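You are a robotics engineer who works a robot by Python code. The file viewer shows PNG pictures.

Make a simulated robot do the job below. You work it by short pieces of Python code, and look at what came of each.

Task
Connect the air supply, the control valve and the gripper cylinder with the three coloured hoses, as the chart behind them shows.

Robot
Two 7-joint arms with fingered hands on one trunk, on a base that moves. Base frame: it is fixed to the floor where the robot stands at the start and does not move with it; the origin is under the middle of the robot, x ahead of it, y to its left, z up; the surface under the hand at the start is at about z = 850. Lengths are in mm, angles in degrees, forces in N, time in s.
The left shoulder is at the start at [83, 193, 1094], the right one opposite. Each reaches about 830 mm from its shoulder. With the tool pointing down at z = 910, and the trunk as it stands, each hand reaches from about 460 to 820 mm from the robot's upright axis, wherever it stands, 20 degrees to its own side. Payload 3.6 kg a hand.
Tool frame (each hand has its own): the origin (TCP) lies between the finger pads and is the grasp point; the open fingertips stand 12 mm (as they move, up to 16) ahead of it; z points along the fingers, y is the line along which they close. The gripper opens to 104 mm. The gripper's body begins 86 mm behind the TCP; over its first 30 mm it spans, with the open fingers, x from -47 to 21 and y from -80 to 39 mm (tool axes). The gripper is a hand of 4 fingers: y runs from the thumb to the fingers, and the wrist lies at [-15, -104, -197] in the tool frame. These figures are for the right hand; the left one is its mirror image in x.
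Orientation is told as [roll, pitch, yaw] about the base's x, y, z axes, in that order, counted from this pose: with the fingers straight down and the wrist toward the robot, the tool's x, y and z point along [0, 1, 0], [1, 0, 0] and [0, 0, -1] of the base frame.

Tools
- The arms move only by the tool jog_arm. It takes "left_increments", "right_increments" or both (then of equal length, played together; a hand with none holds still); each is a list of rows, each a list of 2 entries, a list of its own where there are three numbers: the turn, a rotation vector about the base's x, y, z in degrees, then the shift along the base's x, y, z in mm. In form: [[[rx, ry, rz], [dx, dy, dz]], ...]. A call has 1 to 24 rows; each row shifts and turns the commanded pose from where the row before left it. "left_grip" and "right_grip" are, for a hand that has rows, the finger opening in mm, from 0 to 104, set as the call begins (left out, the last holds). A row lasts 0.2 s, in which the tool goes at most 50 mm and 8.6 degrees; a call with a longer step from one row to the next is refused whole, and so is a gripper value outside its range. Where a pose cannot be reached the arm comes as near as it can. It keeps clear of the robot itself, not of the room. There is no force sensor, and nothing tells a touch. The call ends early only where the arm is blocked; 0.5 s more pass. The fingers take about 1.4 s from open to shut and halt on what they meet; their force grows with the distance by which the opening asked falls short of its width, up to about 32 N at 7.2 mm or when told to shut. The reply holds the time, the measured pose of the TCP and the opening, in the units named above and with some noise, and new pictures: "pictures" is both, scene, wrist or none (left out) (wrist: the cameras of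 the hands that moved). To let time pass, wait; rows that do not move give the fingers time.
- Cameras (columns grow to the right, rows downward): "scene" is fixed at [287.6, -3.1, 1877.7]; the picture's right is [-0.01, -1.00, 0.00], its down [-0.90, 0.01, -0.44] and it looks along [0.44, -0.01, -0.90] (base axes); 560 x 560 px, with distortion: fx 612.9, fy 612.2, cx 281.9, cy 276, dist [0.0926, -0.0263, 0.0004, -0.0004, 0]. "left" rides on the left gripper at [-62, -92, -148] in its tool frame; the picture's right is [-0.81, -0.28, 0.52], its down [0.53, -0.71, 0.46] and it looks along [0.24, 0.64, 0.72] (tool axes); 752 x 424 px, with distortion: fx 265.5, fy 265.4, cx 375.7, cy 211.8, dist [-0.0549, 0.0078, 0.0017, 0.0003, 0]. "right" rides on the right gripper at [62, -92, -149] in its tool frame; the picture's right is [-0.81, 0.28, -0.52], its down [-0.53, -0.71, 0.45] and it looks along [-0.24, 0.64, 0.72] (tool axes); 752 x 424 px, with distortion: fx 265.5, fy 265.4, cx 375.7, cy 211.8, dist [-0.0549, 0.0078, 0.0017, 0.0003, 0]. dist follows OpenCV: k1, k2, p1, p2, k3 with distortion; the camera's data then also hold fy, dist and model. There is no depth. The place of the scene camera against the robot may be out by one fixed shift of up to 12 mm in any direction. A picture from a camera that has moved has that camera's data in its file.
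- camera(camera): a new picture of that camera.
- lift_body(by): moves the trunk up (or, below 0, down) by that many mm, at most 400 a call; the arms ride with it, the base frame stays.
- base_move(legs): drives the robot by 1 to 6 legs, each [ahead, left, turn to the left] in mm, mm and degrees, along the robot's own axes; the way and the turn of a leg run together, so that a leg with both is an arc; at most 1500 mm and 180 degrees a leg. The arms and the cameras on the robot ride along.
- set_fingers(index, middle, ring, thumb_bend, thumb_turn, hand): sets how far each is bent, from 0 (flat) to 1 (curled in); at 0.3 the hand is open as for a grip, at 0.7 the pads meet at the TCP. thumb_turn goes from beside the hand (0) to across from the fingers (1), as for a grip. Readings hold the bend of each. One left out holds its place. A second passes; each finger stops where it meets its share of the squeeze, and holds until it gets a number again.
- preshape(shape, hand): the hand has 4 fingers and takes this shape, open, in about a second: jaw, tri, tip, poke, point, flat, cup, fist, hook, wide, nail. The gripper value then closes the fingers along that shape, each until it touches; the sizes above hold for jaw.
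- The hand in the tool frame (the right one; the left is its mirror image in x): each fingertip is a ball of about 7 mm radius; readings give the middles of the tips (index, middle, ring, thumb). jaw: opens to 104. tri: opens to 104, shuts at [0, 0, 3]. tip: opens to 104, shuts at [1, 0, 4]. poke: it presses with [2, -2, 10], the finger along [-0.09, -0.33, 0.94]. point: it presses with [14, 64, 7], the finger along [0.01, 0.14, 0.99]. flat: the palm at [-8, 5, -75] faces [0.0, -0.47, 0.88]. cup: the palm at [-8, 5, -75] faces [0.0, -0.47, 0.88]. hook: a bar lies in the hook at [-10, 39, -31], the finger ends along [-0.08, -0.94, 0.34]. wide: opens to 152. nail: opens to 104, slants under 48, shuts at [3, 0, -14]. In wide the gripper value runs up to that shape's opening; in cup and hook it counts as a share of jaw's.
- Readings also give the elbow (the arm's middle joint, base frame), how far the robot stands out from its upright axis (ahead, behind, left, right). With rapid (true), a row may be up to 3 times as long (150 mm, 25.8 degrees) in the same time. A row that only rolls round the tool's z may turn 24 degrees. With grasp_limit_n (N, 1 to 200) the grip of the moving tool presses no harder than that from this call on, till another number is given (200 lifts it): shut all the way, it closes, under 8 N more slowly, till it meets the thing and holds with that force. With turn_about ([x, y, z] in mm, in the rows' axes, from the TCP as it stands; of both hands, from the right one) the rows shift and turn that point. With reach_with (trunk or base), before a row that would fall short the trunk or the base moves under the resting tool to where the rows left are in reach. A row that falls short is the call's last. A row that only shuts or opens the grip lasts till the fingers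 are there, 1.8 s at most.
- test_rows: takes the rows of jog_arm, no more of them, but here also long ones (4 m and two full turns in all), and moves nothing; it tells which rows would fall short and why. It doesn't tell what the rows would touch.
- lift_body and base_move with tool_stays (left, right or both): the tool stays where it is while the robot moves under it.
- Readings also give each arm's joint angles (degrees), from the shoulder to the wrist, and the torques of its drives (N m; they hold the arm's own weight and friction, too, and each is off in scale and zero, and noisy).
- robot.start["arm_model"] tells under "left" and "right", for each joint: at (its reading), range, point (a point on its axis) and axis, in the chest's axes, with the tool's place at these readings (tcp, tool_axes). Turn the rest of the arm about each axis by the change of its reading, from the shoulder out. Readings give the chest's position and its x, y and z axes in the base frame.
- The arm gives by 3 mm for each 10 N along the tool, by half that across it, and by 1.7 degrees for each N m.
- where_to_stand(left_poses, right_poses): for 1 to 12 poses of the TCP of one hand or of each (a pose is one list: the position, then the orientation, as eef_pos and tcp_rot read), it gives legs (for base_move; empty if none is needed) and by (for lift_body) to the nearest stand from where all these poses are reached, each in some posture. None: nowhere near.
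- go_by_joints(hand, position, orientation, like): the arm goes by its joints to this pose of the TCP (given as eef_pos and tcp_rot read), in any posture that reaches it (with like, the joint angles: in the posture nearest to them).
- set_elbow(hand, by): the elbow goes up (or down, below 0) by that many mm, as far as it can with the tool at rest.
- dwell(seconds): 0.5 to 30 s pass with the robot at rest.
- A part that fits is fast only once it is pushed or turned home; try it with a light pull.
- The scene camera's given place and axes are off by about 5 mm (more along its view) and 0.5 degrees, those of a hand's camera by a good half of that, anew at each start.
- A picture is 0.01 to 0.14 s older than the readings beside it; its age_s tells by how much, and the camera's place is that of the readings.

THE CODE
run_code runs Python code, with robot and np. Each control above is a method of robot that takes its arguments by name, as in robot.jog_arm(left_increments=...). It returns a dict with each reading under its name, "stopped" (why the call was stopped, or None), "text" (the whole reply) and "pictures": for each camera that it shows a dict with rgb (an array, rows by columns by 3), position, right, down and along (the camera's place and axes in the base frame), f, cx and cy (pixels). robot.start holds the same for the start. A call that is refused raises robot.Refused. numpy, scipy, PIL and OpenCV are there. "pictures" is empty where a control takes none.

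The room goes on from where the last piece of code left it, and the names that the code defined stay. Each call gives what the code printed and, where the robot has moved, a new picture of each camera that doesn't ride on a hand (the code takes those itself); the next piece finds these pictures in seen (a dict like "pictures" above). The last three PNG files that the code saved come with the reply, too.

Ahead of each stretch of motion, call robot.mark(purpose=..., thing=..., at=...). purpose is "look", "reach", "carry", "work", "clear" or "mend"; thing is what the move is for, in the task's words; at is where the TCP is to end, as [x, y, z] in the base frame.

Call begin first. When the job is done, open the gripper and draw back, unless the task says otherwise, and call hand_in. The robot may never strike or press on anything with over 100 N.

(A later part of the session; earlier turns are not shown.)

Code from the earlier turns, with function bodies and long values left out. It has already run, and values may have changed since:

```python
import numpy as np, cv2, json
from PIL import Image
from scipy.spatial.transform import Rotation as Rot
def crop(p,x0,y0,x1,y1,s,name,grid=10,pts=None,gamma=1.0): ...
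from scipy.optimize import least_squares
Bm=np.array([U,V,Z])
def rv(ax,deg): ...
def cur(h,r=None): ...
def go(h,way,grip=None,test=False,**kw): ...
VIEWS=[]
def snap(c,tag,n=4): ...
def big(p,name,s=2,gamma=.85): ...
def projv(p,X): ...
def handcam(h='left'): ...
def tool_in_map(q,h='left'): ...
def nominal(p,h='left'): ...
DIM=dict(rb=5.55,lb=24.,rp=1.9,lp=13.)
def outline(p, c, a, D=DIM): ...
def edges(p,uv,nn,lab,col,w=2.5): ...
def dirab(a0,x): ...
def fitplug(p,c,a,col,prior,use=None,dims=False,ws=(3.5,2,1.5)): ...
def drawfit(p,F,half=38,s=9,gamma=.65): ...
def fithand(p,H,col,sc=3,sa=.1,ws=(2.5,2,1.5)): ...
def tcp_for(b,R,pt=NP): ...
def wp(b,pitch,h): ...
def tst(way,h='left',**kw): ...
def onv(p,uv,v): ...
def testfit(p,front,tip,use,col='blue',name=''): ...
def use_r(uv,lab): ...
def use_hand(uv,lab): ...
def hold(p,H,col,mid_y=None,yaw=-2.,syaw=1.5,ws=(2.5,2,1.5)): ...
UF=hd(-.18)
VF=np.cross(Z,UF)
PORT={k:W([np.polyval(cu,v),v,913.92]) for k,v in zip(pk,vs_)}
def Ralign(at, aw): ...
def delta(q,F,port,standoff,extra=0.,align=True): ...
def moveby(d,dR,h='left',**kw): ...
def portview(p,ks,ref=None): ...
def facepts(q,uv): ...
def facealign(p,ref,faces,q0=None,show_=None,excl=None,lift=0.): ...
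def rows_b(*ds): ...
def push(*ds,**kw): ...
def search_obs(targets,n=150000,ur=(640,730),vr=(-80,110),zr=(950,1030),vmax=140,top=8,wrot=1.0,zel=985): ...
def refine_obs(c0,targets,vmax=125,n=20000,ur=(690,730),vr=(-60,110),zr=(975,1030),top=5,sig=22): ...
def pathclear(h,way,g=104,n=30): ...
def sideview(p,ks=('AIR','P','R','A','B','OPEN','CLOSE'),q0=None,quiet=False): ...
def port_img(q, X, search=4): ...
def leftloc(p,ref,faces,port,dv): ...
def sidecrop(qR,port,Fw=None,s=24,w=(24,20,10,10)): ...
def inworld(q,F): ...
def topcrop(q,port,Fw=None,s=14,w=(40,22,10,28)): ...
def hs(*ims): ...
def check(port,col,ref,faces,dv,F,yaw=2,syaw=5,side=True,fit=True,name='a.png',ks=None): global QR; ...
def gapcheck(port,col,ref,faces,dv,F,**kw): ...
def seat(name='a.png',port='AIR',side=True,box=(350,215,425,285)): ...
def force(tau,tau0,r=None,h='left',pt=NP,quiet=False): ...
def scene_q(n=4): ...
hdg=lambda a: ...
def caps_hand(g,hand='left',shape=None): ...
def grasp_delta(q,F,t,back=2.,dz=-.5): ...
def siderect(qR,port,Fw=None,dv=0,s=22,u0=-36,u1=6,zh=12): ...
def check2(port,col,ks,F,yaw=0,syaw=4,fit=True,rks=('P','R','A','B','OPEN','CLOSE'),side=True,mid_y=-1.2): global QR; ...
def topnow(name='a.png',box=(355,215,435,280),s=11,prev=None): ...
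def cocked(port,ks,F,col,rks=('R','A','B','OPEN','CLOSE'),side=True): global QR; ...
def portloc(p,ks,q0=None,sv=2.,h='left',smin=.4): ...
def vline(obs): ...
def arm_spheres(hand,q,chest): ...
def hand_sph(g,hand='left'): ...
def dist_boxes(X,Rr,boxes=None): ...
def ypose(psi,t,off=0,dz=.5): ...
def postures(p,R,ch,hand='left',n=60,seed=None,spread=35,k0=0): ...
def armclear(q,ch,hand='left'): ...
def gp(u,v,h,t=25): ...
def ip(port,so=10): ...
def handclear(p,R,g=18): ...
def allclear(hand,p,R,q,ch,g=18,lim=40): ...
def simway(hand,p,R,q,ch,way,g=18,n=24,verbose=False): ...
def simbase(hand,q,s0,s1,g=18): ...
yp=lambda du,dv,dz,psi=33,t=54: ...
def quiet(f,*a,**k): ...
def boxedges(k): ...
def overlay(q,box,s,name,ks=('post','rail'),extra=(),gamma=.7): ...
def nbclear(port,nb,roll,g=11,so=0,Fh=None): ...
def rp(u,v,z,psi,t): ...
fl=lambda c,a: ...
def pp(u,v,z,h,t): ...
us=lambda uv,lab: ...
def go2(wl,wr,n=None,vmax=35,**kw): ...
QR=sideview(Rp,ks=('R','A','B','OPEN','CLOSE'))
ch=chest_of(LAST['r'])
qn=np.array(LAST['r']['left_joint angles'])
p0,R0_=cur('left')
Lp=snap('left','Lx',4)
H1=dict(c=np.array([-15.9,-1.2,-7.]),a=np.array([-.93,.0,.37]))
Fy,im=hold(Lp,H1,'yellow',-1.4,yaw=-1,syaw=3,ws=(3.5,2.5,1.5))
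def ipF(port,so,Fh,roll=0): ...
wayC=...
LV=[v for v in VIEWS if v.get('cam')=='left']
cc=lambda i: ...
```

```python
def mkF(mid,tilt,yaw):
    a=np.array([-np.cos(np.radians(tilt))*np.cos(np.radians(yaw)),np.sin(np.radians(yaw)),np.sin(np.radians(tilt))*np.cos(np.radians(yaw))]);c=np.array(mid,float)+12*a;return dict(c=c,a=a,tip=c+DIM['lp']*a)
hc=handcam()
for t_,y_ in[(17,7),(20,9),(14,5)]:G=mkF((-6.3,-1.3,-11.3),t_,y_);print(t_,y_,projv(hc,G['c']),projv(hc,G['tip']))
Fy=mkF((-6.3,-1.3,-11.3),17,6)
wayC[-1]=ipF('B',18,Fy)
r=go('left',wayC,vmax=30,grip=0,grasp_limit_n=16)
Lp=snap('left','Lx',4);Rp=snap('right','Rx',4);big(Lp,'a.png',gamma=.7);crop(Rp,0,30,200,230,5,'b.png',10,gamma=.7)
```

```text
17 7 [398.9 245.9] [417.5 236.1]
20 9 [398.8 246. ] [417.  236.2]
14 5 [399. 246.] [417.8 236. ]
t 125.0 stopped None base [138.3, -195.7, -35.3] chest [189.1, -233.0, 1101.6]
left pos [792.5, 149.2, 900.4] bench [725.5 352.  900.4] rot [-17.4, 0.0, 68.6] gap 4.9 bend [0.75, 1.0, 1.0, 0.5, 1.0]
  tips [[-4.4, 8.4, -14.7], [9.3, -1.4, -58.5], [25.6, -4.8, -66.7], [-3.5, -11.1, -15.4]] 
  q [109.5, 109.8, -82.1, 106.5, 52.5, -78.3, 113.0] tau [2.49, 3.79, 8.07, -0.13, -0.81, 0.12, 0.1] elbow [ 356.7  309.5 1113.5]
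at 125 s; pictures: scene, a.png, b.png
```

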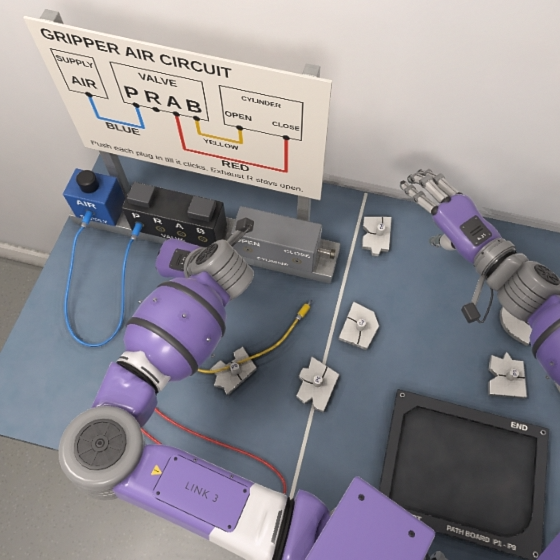

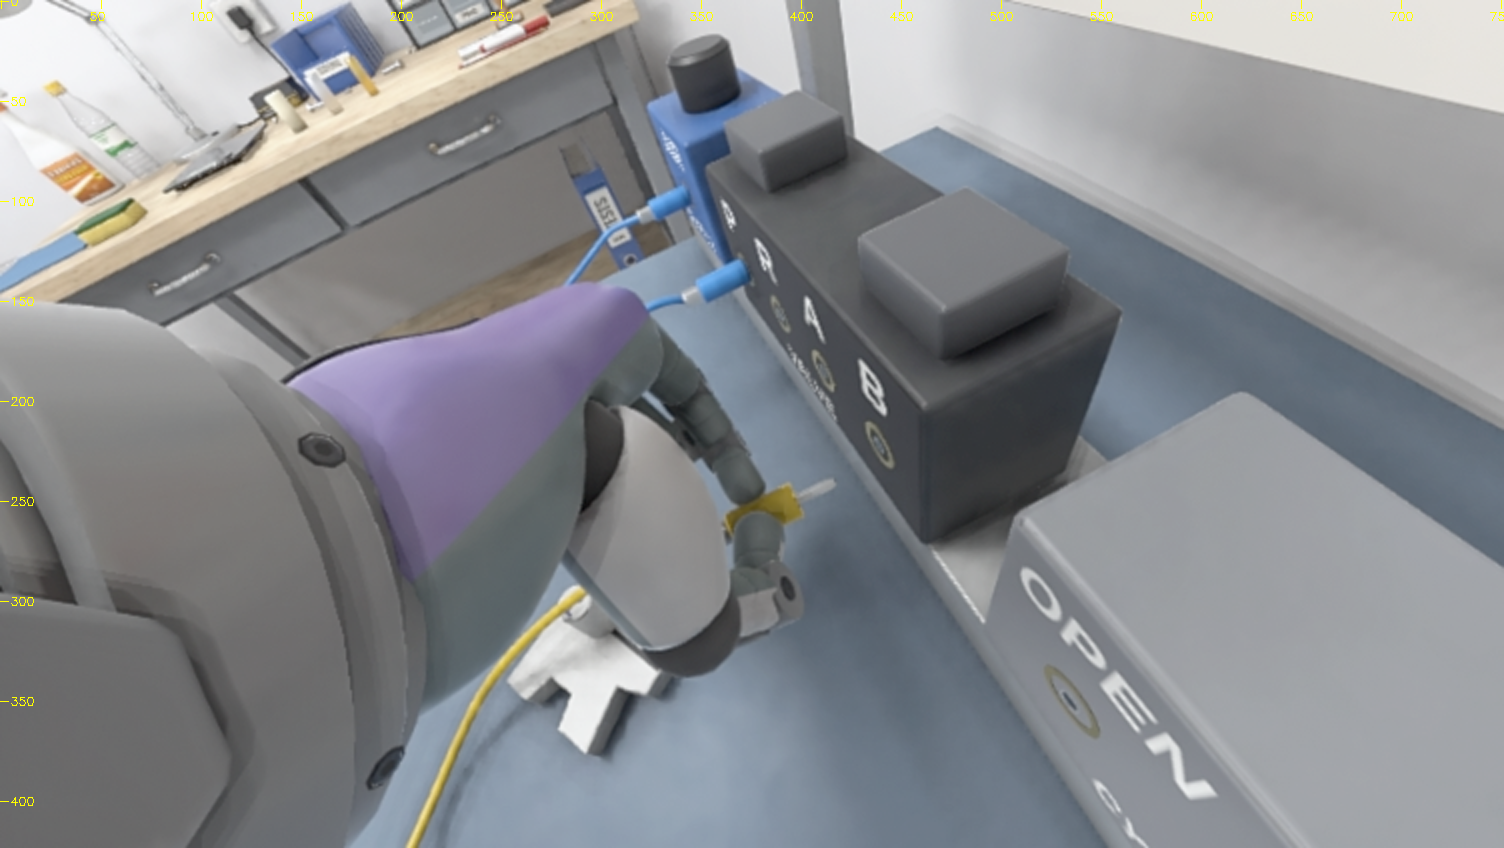

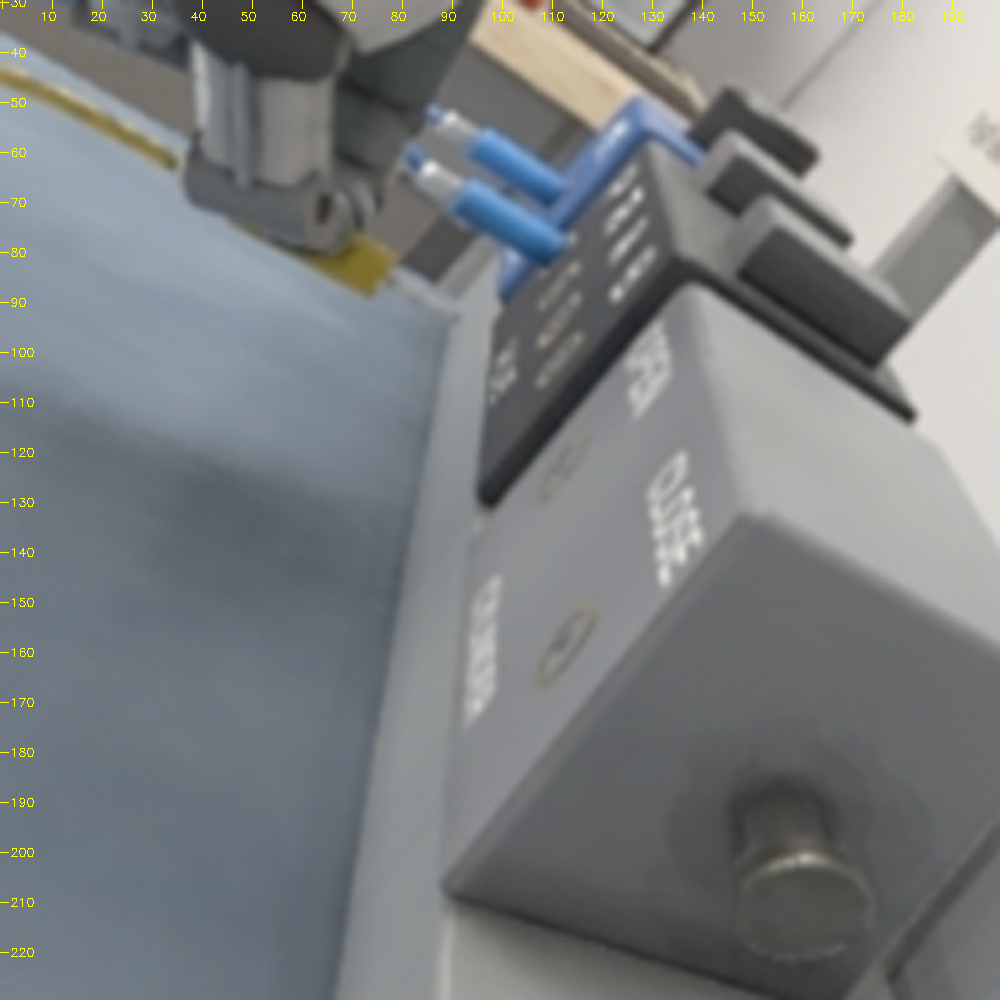

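```python
q,Fy=check2('B','yellow',('R','A','B','OPEN'),Fy,yaw=3,syaw=4,rks=('R','A','B','OPEN','CLOSE'),mid_y=-1.3)
```

```text
rings [0.88, 0.93, 0.92, 0.96] err [-0.02, -0.19, 0.17, 0.17, 0.02, -0.09, -0.11, 0.06] vo [-0.6  0.4 -1.4] sd [0.16, 0.15, 0.21]
in hand: mid [-4.  -1.1 -8.9] tip [-28.9  -0.   -2.8] tilt 13.7 yaw 2.4 rms 0.21 n 43 tip px [416.9 240.3]
tip to hole (u,v,z) [18.67, 3.33, 2.26] pin heading -3.6 pitch 3.7
side ring shift [-0.1 -0. ] 0.83
at 125 s; pictures: a.png
```

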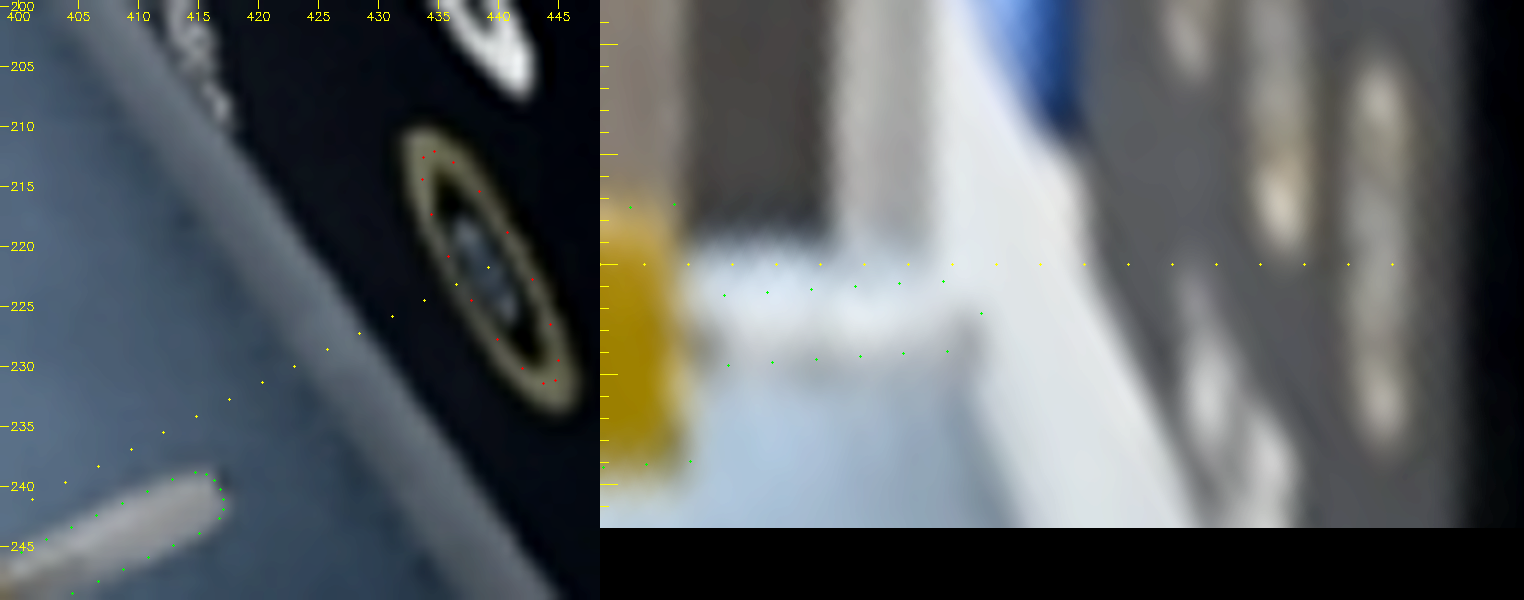

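```python
def fit2(qL,qR,F0,col,yaw=0.,syaw=6.,my=-1.3,smy=1.0,useR=None,ws=(2.5,2,1.5),quiet=False,port=None,umin=-12):
    a,b=tool_in_map(qL);hc=dict(handcam(),rgb=qL['rgb']);c0=np.array(F0['c']);a0=np.array(F0['a']);x=np.zeros(5)
    un=lambda x:(c0+x[:3],dirab(a0,x[3:5]))
    sh=np.zeros(2)
    if port:
        uv,sc=port_img(qR,PORT[port],3)
        if sc>.6:sh=uv-projv(qR,PORT[port])
    def oR(c,ax):
        u,n,l=outline(qR,a+b@c,b@ax,DIM);return u+sh,n,l
    for w in ws:
        c,ax=un(x);uv,nn,lab=outline(hc,c,ax,DIM);E,wt=edges(hc,uv,nn,lab,col,w);wt=wt*use_hand(uv,lab)
        u2,n2,l2=oR(c,ax);E2,w2=edges(qR,u2,n2,l2,col,min(w,2))
        w2=w2*(useR(u2,l2) if useR else 1)
        def f(x):
            c,ax=un(x);u,_,_=outline(hc,c,ax,DIM);v,_,_=oR(c,ax)
            return np.r_[((u-E)*nn).sum(1)*wt/.25,((v-E2)*n2).sum(1)*w2/.25,((c-12*ax)[1]-my)/smy,(np.degrees(np.arcsin(ax[1]))-yaw)/syaw]
        x=least_squares(f,x,loss='cauchy').x
    c,ax=un(x);G=dict(c=c,a=ax,tip=c+ax*DIM['lp'],uv=outline(hc,c,ax,DIM)[0],E=E[wt>0],uvR=oR(c,ax)[0],ER=E2[w2>0],labR=l2)
    if not quiet:print('joint: mid',c-12*ax,'tilt %.1f yaw %.1f'%(np.degrees(np.arctan2(ax[2],-ax[0])),np.degrees(np.arcsin(ax[1]))))
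    return G
def draw2(qL,qR,G,name='a.png'):
    hc=dict(handcam(),rgb=qL['rgb']);im=hs(drawfit(hc,G,36,10),drawfit(qR,dict(uv=G['uvR'],E=G['ER']),24,15))
    if name:Image.fromarray(im).save(name)
    return im
a,b=tool_in_map(q);print('tool in map',Bm@a,'reading',Bm@cur('left')[0])
u2,n2,l2=outline(QR,*inworld(q,Fy),DIM);print(list(zip(l2,np.round(u2).astype(int).tolist())))
```

```text
tool in map [725.8 349.7 900.3] reading [725.5 352.  900.4]
[(np.str_('b+'), [54, 67]), (np.str_('b+'), [57, 68]), (np.str_('b+'), [59, 69]), (np.str_('b+'), [62, 71]), (np.str_('b+'), [64, 72]), (np.str_('b+'), [67, 73]), (np.str_('b+'), [69, 75]), (np.str_('b+'), [71, 76]), (np.str_('b+'), [74, 77]), (np.str_('b+'), [76, 78]), (np.str_('b+'), [78, 80]), (np.str_('b-'), [48, 76]), (np.str_('b-'), [51, 77]), (np.str_('b-'), [53, 78]), (np.str_('b-'), [56, 80]), (np.str_('b-'), [58, 81]), (np.str_('b-'), [61, 82]), (np.str_('b-'), [63, 83]), (np.str_('b-'), [65, 85]), (np.str_('b-'), [68, 86]), (np.str_('b-'), [70, 87]), (np.str_('b-'), [72, 88]), (np.str_('p+'), [81, 85]), (np.str_('p+'), [82, 86]), (np.str_('p+'), [84, 87]), (np.str_('p+'), [86, 88]), (np.str_('p+'), [87, 89]), (np.str_('p+'), [89, 90]), (np.str_('p+'), [91, 91]), (np.str_('p-'), [79, 88]), (np.str_('p-'), [81, 88]), (np.str_('p-'), [82, 89]), (np.str_('p-'), [84, 90]), (np.str_('p-'), [86, 91]), (np.str_('p-'), [87, 92]), (np.str_('p-'), [89, 93]), (np.str_('t'), [91, 94]), (np.str_('t'), [91, 93]), (np.str_('t'), [92, 93]), (np.str_('t'), [92, 93]), (np.str_('t'), [92, 93]), (np.str_('t'), [92, 92]), (np.str_('t'), [92, 92]), (np.str_('f'), [75, 88]), (np.str_('f'), [75, 88]), (np.str_('f'), [76, 87]), (np.str_('f'), [79, 83]), (np.str_('f'), [79, 82]), (np.str_('f'), [80, 81]), (np.str_('r'), [46, 73]), (np.str_('r'),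 [46, 73]), (np.str_('r'), [51, 66]), (np.str_('r'), [51, 66])]
at 125 s; pictures: none, as the robot has not moved
```

```python
uR=lambda uv,lab:(((lab=='b-')&(uv[:,0]>60))|(lab=='p-')|((lab=='b+')&(uv[:,0]>73))|(lab=='f'))*1.
G=fit2(q,QR,Fy,'yellow',yaw=3,useR=uR,port='B');delta(q,G,'B',0);draw2(q,QR,G)
RV=[v for v in VIEWS if v.get('cam')=='right'];print([(i,v['tag'],v['r']['time']) for i,v in enumerate(RV) if 'r' in v])
i0=[i for i,v in enumerate(RV) if 'r' in v and 65<v['r']['time']<67]
Image.fromarray(hs(crop(RV[i0[0]],30,50,120,120,9,None,10,gamma=.7),crop(RV[-1],20,35,110,105,9,None,10,gamma=.7))).save('b.png')
```

```text
joint: mid [-3.6 -0.6 -8.2] tilt 9.8 yaw 0.0
tip to hole (u,v,z) [19.03, 3.9, 1.3] pin heading -6.0 pitch 7.6
[(0, 'v1r', 3.5), (1, 'v2r', 5.7), (2, 'R3', 7.2), (3, 'R4', 8.8), (4, 'R5', 10.4), (5, 'R6', 14.7), (6, 'R7', 16.7), (7, 'R8', 18.3), (8, 'R9', 19.4), (9, 'R11', 23.6), (10, 'R12', 24.7), (11, 'R13', 27.8), (12, 'R14', 38.7), (13, 'R18', 45.5), (14, 'Rx', 46.4), (15, 'Rx', 47.4), (16, 'Rx', 48.7), (17, 'Rx', 50.0), (18, 'Rx', 50.8), (19, 'Rx', 51.8), (20, 'R23', 60.4), (21, 'Rx', 65.6), (22, 'Rx', 65.6), (23, 'Rx', 66.6), (24, 'Rx', 69.8), (25, 'Rx', 74.0), (26, 'Rx', 76.0), (27, 'Rx', 78.3), (28, 'Rx', 102.1), (29, 'Ry1', 118.1), (30, 'Ry2', 118.1), (31, 'Rx', 125.0), (32, 'Rx', 125.0)]
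at 125 s; pictures: a.png, b.png
```

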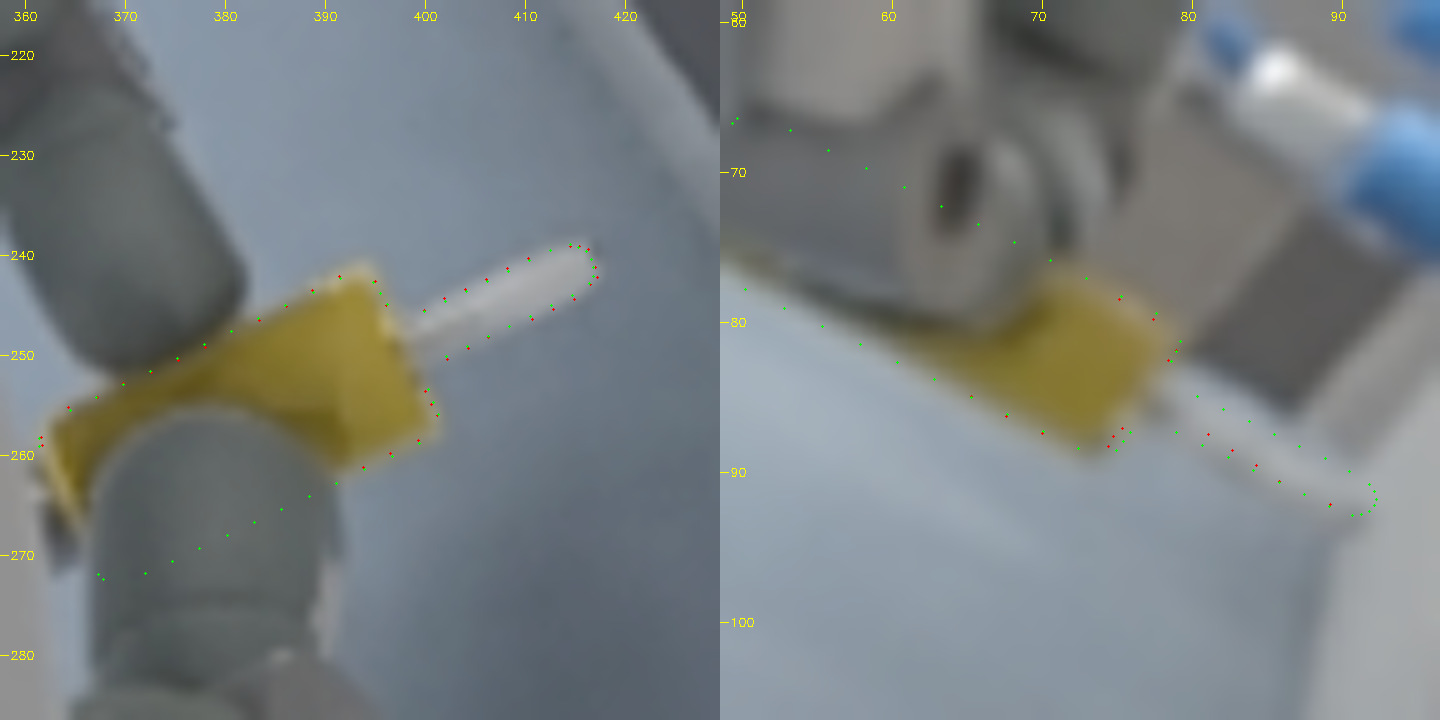

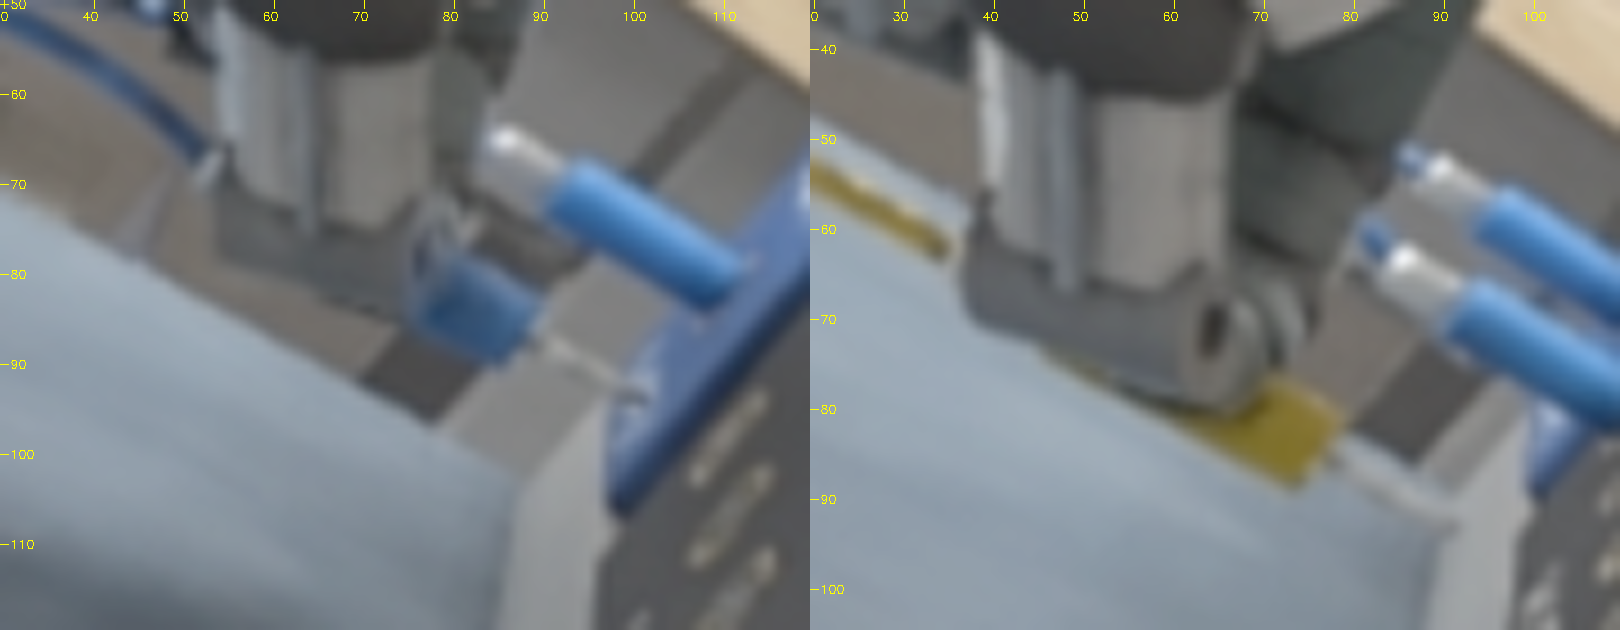

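```python
im=siderect(QR,'B',None,dv=-3,s=24,u0=-68,u1=4,zh=14)
for z in(-10,-5,0):cv2.line(im,(0,int((14-z)*24)),(im.shape[1],int((14-z)*24)),(255,0,0),1)
Image.fromarray(im).save('a.png')
```

```text
side ring shift [-0.1 -0. ] 0.83
at 125 s; pictures: a.png
```

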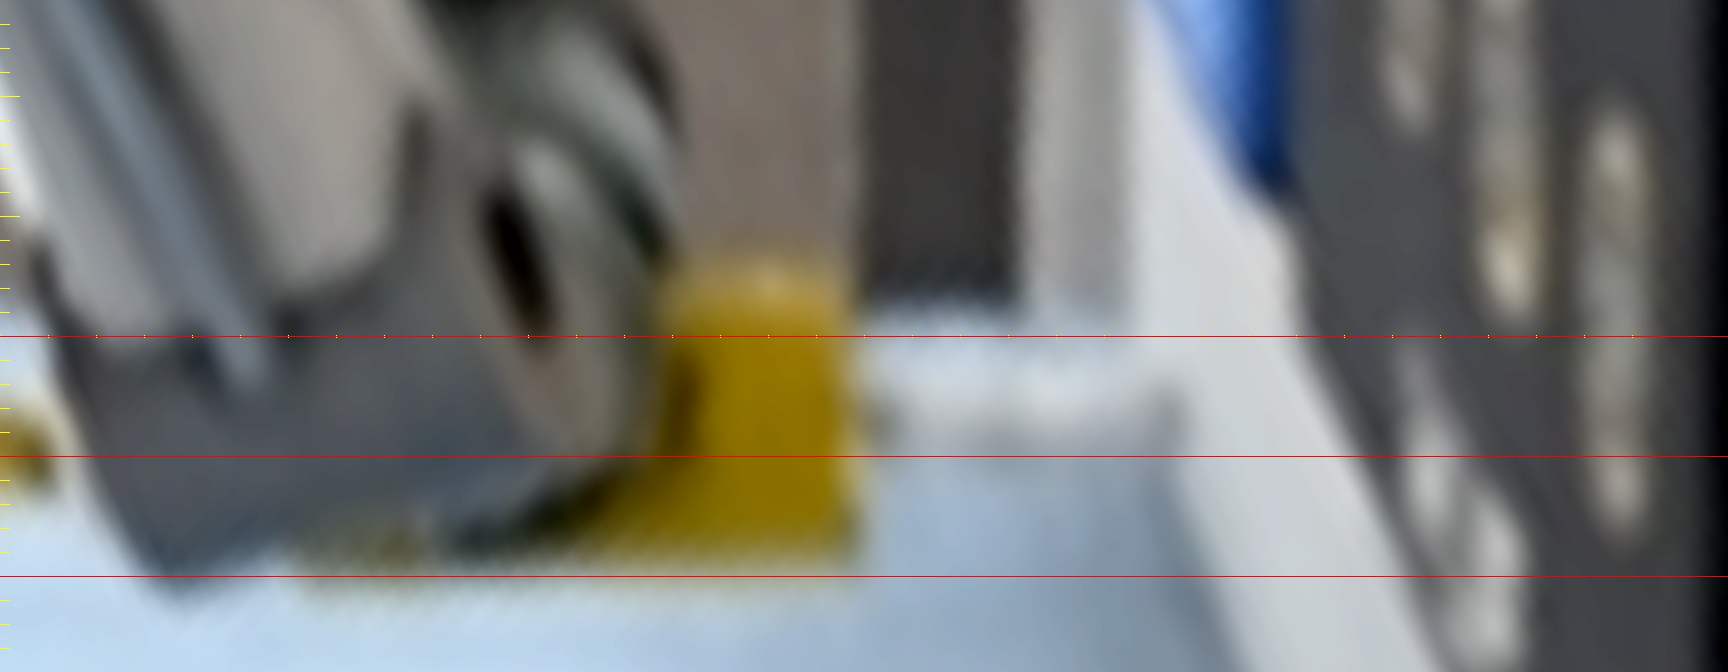

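```python
def appz(qR,port,X,dv):
    o=qR['position'];d=X-o;t=((PORT[port]+VF*dv-o)@VF)/(d@VF);return (o+d*t-PORT[port])[2]
def holdS(qL,F0,col,port,dv,zf,zr,szr=.4,ws=(2.5,2,1.5)):
    a,b=tool_in_map(qL);hc=dict(handcam(),rgb=qL['rgb'])
    pr=lambda c,ax:[(appz(QR,port,a+b@c,dv)-zf)/.06,(appz(QR,port,a+b@(c-23*ax),dv)-zr)/szr/.3]
    G=fitplug(hc,F0['c'],F0['a'],col,pr,use=use_hand,ws=ws)
    print('in hand: mid',G['c']-12*G['a'],'tip',G['tip'],'tilt %.1f yaw %.1f'%(np.degrees(np.arctan2(G['a'][2],-G['a'][0])),np.degrees(np.arcsin(G['a'][1]))),'rms %.2f n %d'%(G['rms'],G['n']));return G
Fy=holdS(q,Fy,'yellow','B',-3,-3.4,-3.5);d,dR=delta(q,Fy,'B',3);print(Bm@d,Rot.from_matrix(dR).as_rotvec(degrees=True))
Image.fromarray(drawfit(dict(handcam(),rgb=q['rgb']),Fy,36,12)).save('a.png')
```

```text
in hand: mid [-3.9 -0.8 -8.4] tip [-28.8   0.3  -2.4] tilt 13.6 yaw 2.3 rms 0.19 n 43
tip to hole (u,v,z) [18.64, 3.06, 2.69] pin heading -3.7 pitch 3.7
[14.9  1.4  4.5] [1.2 3.5 3.7]
at 125 s; pictures: a.png
```

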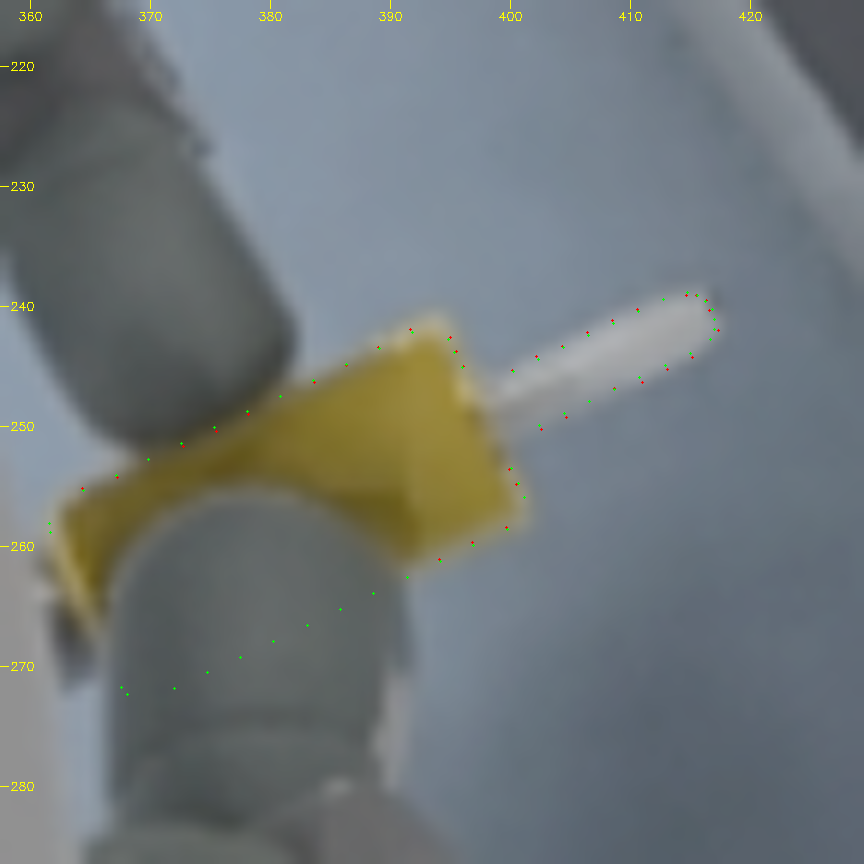

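```python
def holdS(qL,F0,col,port,dv,zf,zr,ws=(2.5,2,1.5)):
    a,b=tool_in_map(qL);hc=dict(handcam(),rgb=qL['rgb'])
    pr=lambda c,ax:[(appz(QR,port,a+b@c,dv)-zf)/2]*900+[(appz(QR,port,a+b@(c-23*ax),dv)-zr)/2]*400
    G=fitplug(hc,F0['c'],F0['a'],col,pr,use=use_hand,ws=ws)
    print('in hand: mid',G['c']-12*G['a'],'tip',G['tip'],'tilt %.1f yaw %.1f'%(np.degrees(np.arctan2(G['a'][2],-G['a'][0])),np.degrees(np.arcsin(G['a'][1]))),'rms %.2f n %d'%(G['rms'],G['n']));return G
Fy=holdS(q,Fy,'yellow','B',-3,-3.4,-3.5);d,dR=delta(q,Fy,'B',3);print(Bm@d,Rot.from_matrix(dR).as_rotvec(degrees=True))
Image.fromarray(drawfit(dict(handcam(),rgb=q['rgb']),Fy,36,12)).save('a.png')
```

```text
in hand: mid [-4.1 -1.2 -9.1] tip [-28.6   0.7  -1.7] tilt 16.6 yaw 4.2 rms 0.18 n 43
tip to hole (u,v,z) [18.6, 2.64, 3.39] pin heading -1.8 pitch 0.7
[15.4  1.8  3.7] [0.2 0.7 1.8]
at 125 s; pictures: a.png
```

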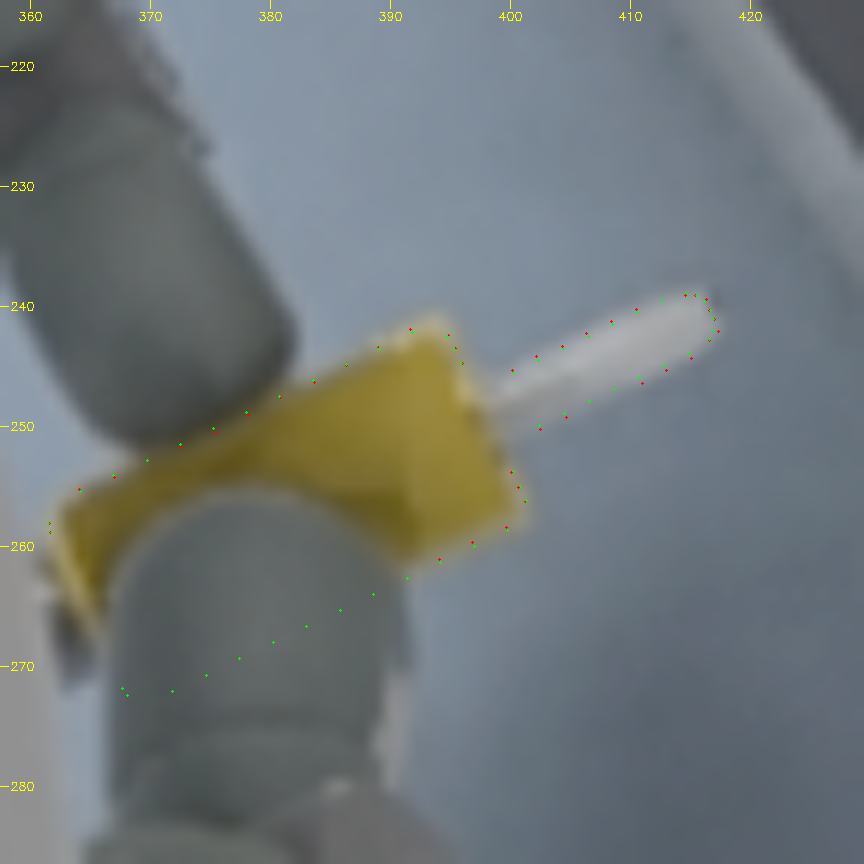

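```python
robot.mark(purpose='work',thing='yellow hose plug into valve port B',at=[float(x) for x in ipF('B',-13.6,Fy)[0]])
r=moveby(d,dR,n=3)
def look(port,ks,rks,dv=0,u0=-50):
    global QR
    Lp=snap('left','Lx');q=portloc(Lp,ks)
    Rp=snap('right','Rx',6);QR=sideview(Rp,ks=rks,q0=dict(nominal(Rp,'right'),position=nominal(Rp,'right')['position']+QR['vo'][:3]),quiet=True)
    im=siderect(QR,port,None,dv=dv,s=22,u0=u0,u1=4,zh=13)
    for z in(-6.2,0,6.2):
        for x in range(0,im.shape[1],12):cv2.line(im,(x,int((13-z)*22)),(x+3,int((13-z)*22)),(255,0,0),1)
    Image.fromarray(hs(topcrop(q,port,None,s=12),im)).save('a.png');return q
q=look('B',('R','A','B','OPEN'),('R','A','B','OPEN','CLOSE'));delta(q,Fy,'B',0)
```

```text
t 125.8 stopped None base [138.3, -195.7, -35.3] chest [189.2, -233.0, 1101.6]
left pos [806.8, 146.9, 905.5] bench [739.9 353.6 905.5] rot [-16.5, 0.0, 70.0] gap 4.9 bend [0.75, 1.0, 1.0, 0.5, 1.0]
  tips [[-4.4, 8.4, -14.7], [9.3, -1.4, -58.5], [25.6, -4.8, -66.7], [-3.5, -11.1, -15.4]] 
  q [109.3, 106.2, -80.3, 102.5, 52.9, -81.0, 112.1] tau [3.65, 4.47, 8.25, -0.24, -0.85, 0.17, 0.12] elbow [ 378.9  308.7 1111.3]
rings [0.78, 0.72, 0.79, 0.92] err [0.11, -0.02, -0.09, 0.23, -0.18, -0.14, 0.12, -0.03] vo [-0.7  0.1 -0.2] sd [0.15, 0.15, 0.21]
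side ring shift [ 0.2 -0. ] 0.87
tip to hole (u,v,z) [3.88, 0.51, 0.01] pin heading -0.4 pitch -0.2
at 126 s; pictures: scene, a.png
```

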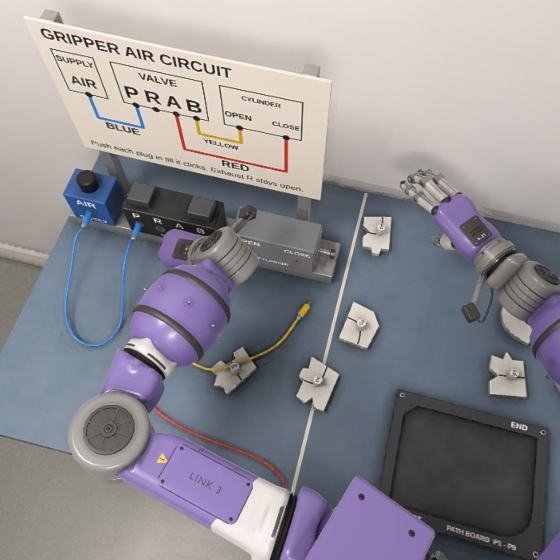

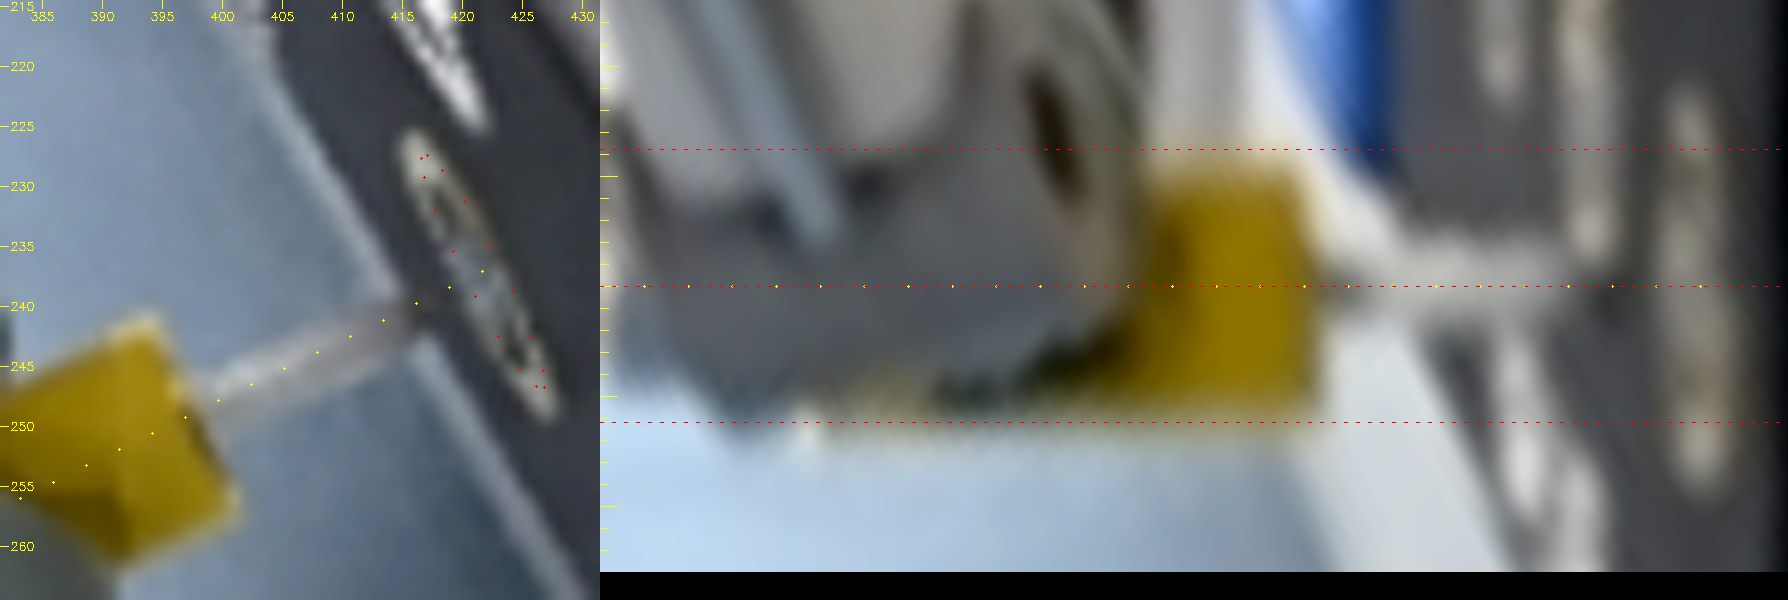

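```python
r=push((3,.5,0),(3,0,0),(3,0,0));tauB=None
tau0=np.array(LV[-1]['r']['left_joint torques']) if False else np.array([v for v in VIEWS if v.get('cam')=='left'][-1]['r']['left_joint torques'])
force(r['left_joint torques'],tau0);L1=topnow(box=(360,215,435,280),s=12)
```

```text
t 126.9 stopped None base [138.3, -195.7, -35.3] chest [188.7, -232.9, 1101.7]
left pos [816.2, 145.2, 906.6] bench [749.5 354.4 906.6] rot [-16.5, -0.1, 70.0] gap 5.0 bend [0.75, 1.0, 1.0, 0.5, 1.0]
  tips [[-4.4, 8.4, -14.7], [9.3, -1.4, -58.5], [25.6, -4.8, -66.7], [-3.5, -11.1, -15.4]] 
  q [109.1, 104.7, -79.9, 100.6, 52.8, -80.9, 111.6] tau [4.01, 3.88, 8.66, 0.12, -0.92, 0.86, 0.23] elbow [ 385.3  304.4 1106.8]
  asked [9.0, 0.5, 0.0] went [9.52, 0.83, 1.1]
hand pushes with (u,v,z) N [ 3.5 -0.2 -0.5] +- [0.7 0.6 0.9] res [-0.1  1.3 -0.2  0.5  0.3  0.4  0.8]
at 127 s; pictures: scene, a.png
```

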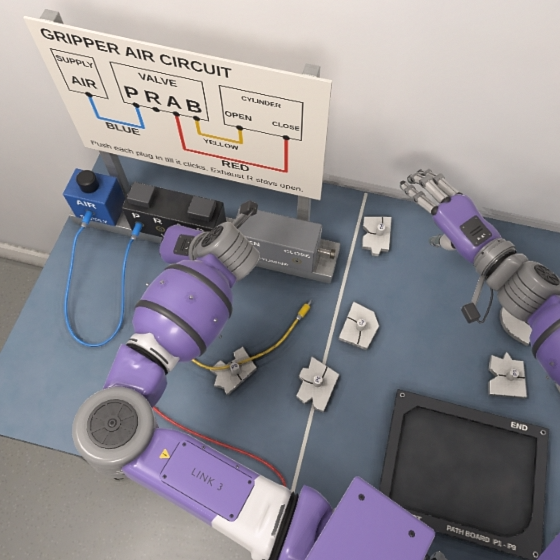

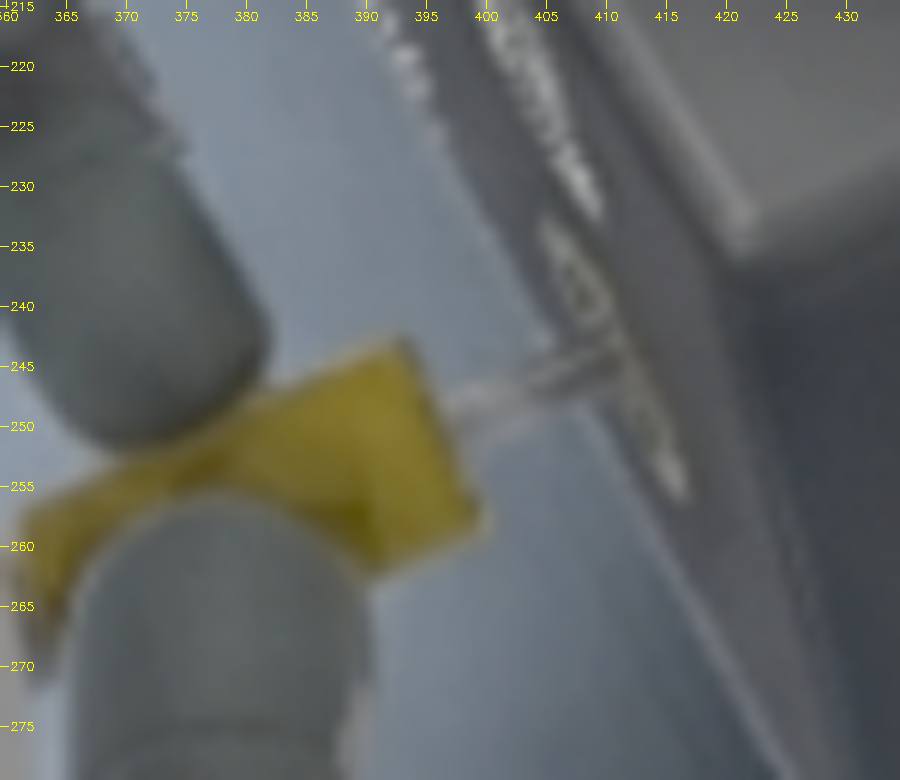

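```python
r=push((2,0,0),(4,-.7,.2),(4,-.8,.2),(4,-.8,.2),left_grip=0,grasp_limit_n=40)
force(r['left_joint torques'],tau0);L2=topnow(box=(350,215,425,280),s=12)
Rp=snap('right','Rx',4);im=siderect(dict(QR,rgb=Rp['rgb']),'B',None,s=18,u0=-50,u1=4,zh=13);Image.fromarray(im).save('b.png')
```

```text
t 128.2 stopped None base [138.3, -195.7, -35.3] chest [188.2, -233.0, 1102.4]
left pos [823.8, 140.2, 907.3] bench [758.1 351.6 907.3] rot [-16.5, -0.1, 70.5] gap 2.0 bend [0.75, 1.0, 1.0, 0.5, 1.0]
  tips [[-3.8, 9.2, -11.9], [9.0, -1.9, -58.0], [25.6, -4.8, -66.7], [-0.1, -11.3, -14.7]] 
  q [108.9, 102.5, -79.1, 98.2, 52.5, -81.8, 111.4] tau [6.47, -0.59, 10.47, -0.13, -1.47, 2.84, 0.43] elbow [ 397.4  305.3 1106. ]
  asked [14.0, -2.3, 0.6] went [8.65, -2.83, 0.7]
hand pushes with (u,v,z) N [14.6  0.2 -1.2] +- [0.7 0.6 0.9] res [ 1.5 -0.4 -0.2 -1.1  0.4 -0.1 -0.3]
side ring shift [0.7 1.1] 0.72
at 129 s; pictures: scene, a.png, b.png
```

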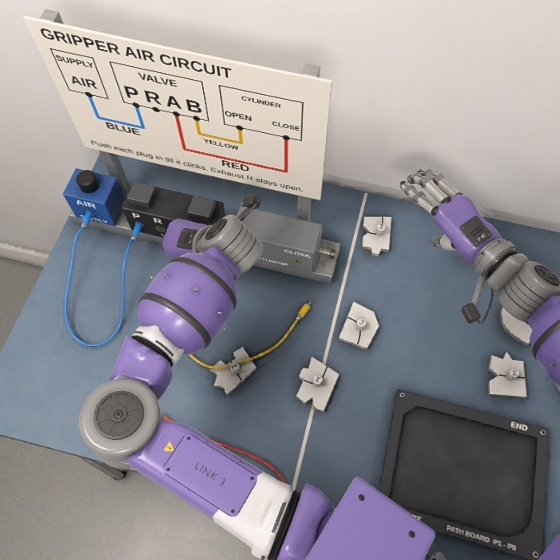

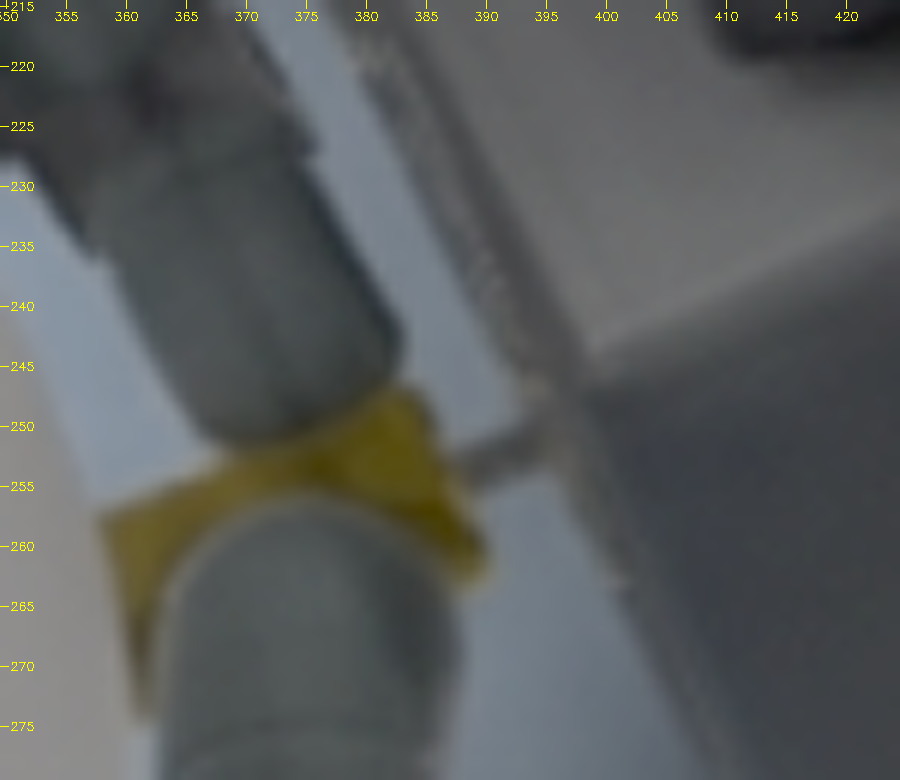

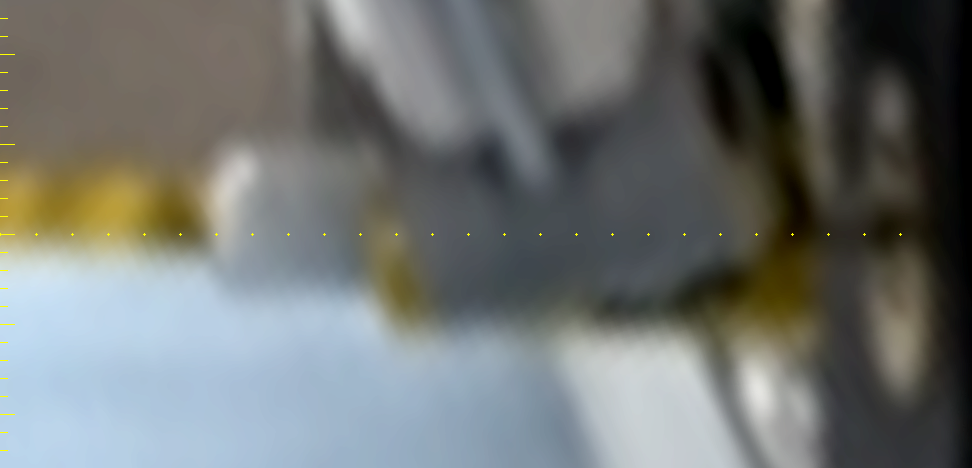

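```python
r=push((4,-.7,.2),(3.5,-.6,.1))
force(r['left_joint torques'],tau0);L3=topnow(box=(350,215,425,280),s=12)
Rp=snap('right','Rx',4);crop(Rp,60,60,140,130,12,'b.png',10,gamma=.6)
```

```text
t 129.6 stopped None base [138.3, -195.6, -35.3] chest [188.6, -232.9, 1102.4]
left pos [833.2, 138.4, 907.7] bench [767.6 352.3 907.7] rot [-16.3, -0.2, 70.7] gap 1.3 bend [0.75, 1.0, 1.0, 0.5, 1.0]
  tips [[-3.6, 7.8, -13.1], [9.0, -1.9, -58.0], [25.6, -4.8, -66.7], [-1.6, -11.4, -15.4]] 
  q [108.8, 101.1, -78.6, 96.7, 52.4, -82.2, 111.1] tau [7.74, -0.55, 11.09, 1.35, -1.44, 3.19, 0.46] elbow [ 408.8  303.5 1103.3]
  asked [7.5, -1.3, 0.3] went [9.54, 0.73, 0.4]
hand pushes with (u,v,z) N [14.6 -2.2  1.5] +- [0.7 0.6 0.9] res [ 2.2  1.1 -1.5  0.7 -0.1  0.3 -0. ]
at 130 s; pictures: scene, a.png, b.png
```

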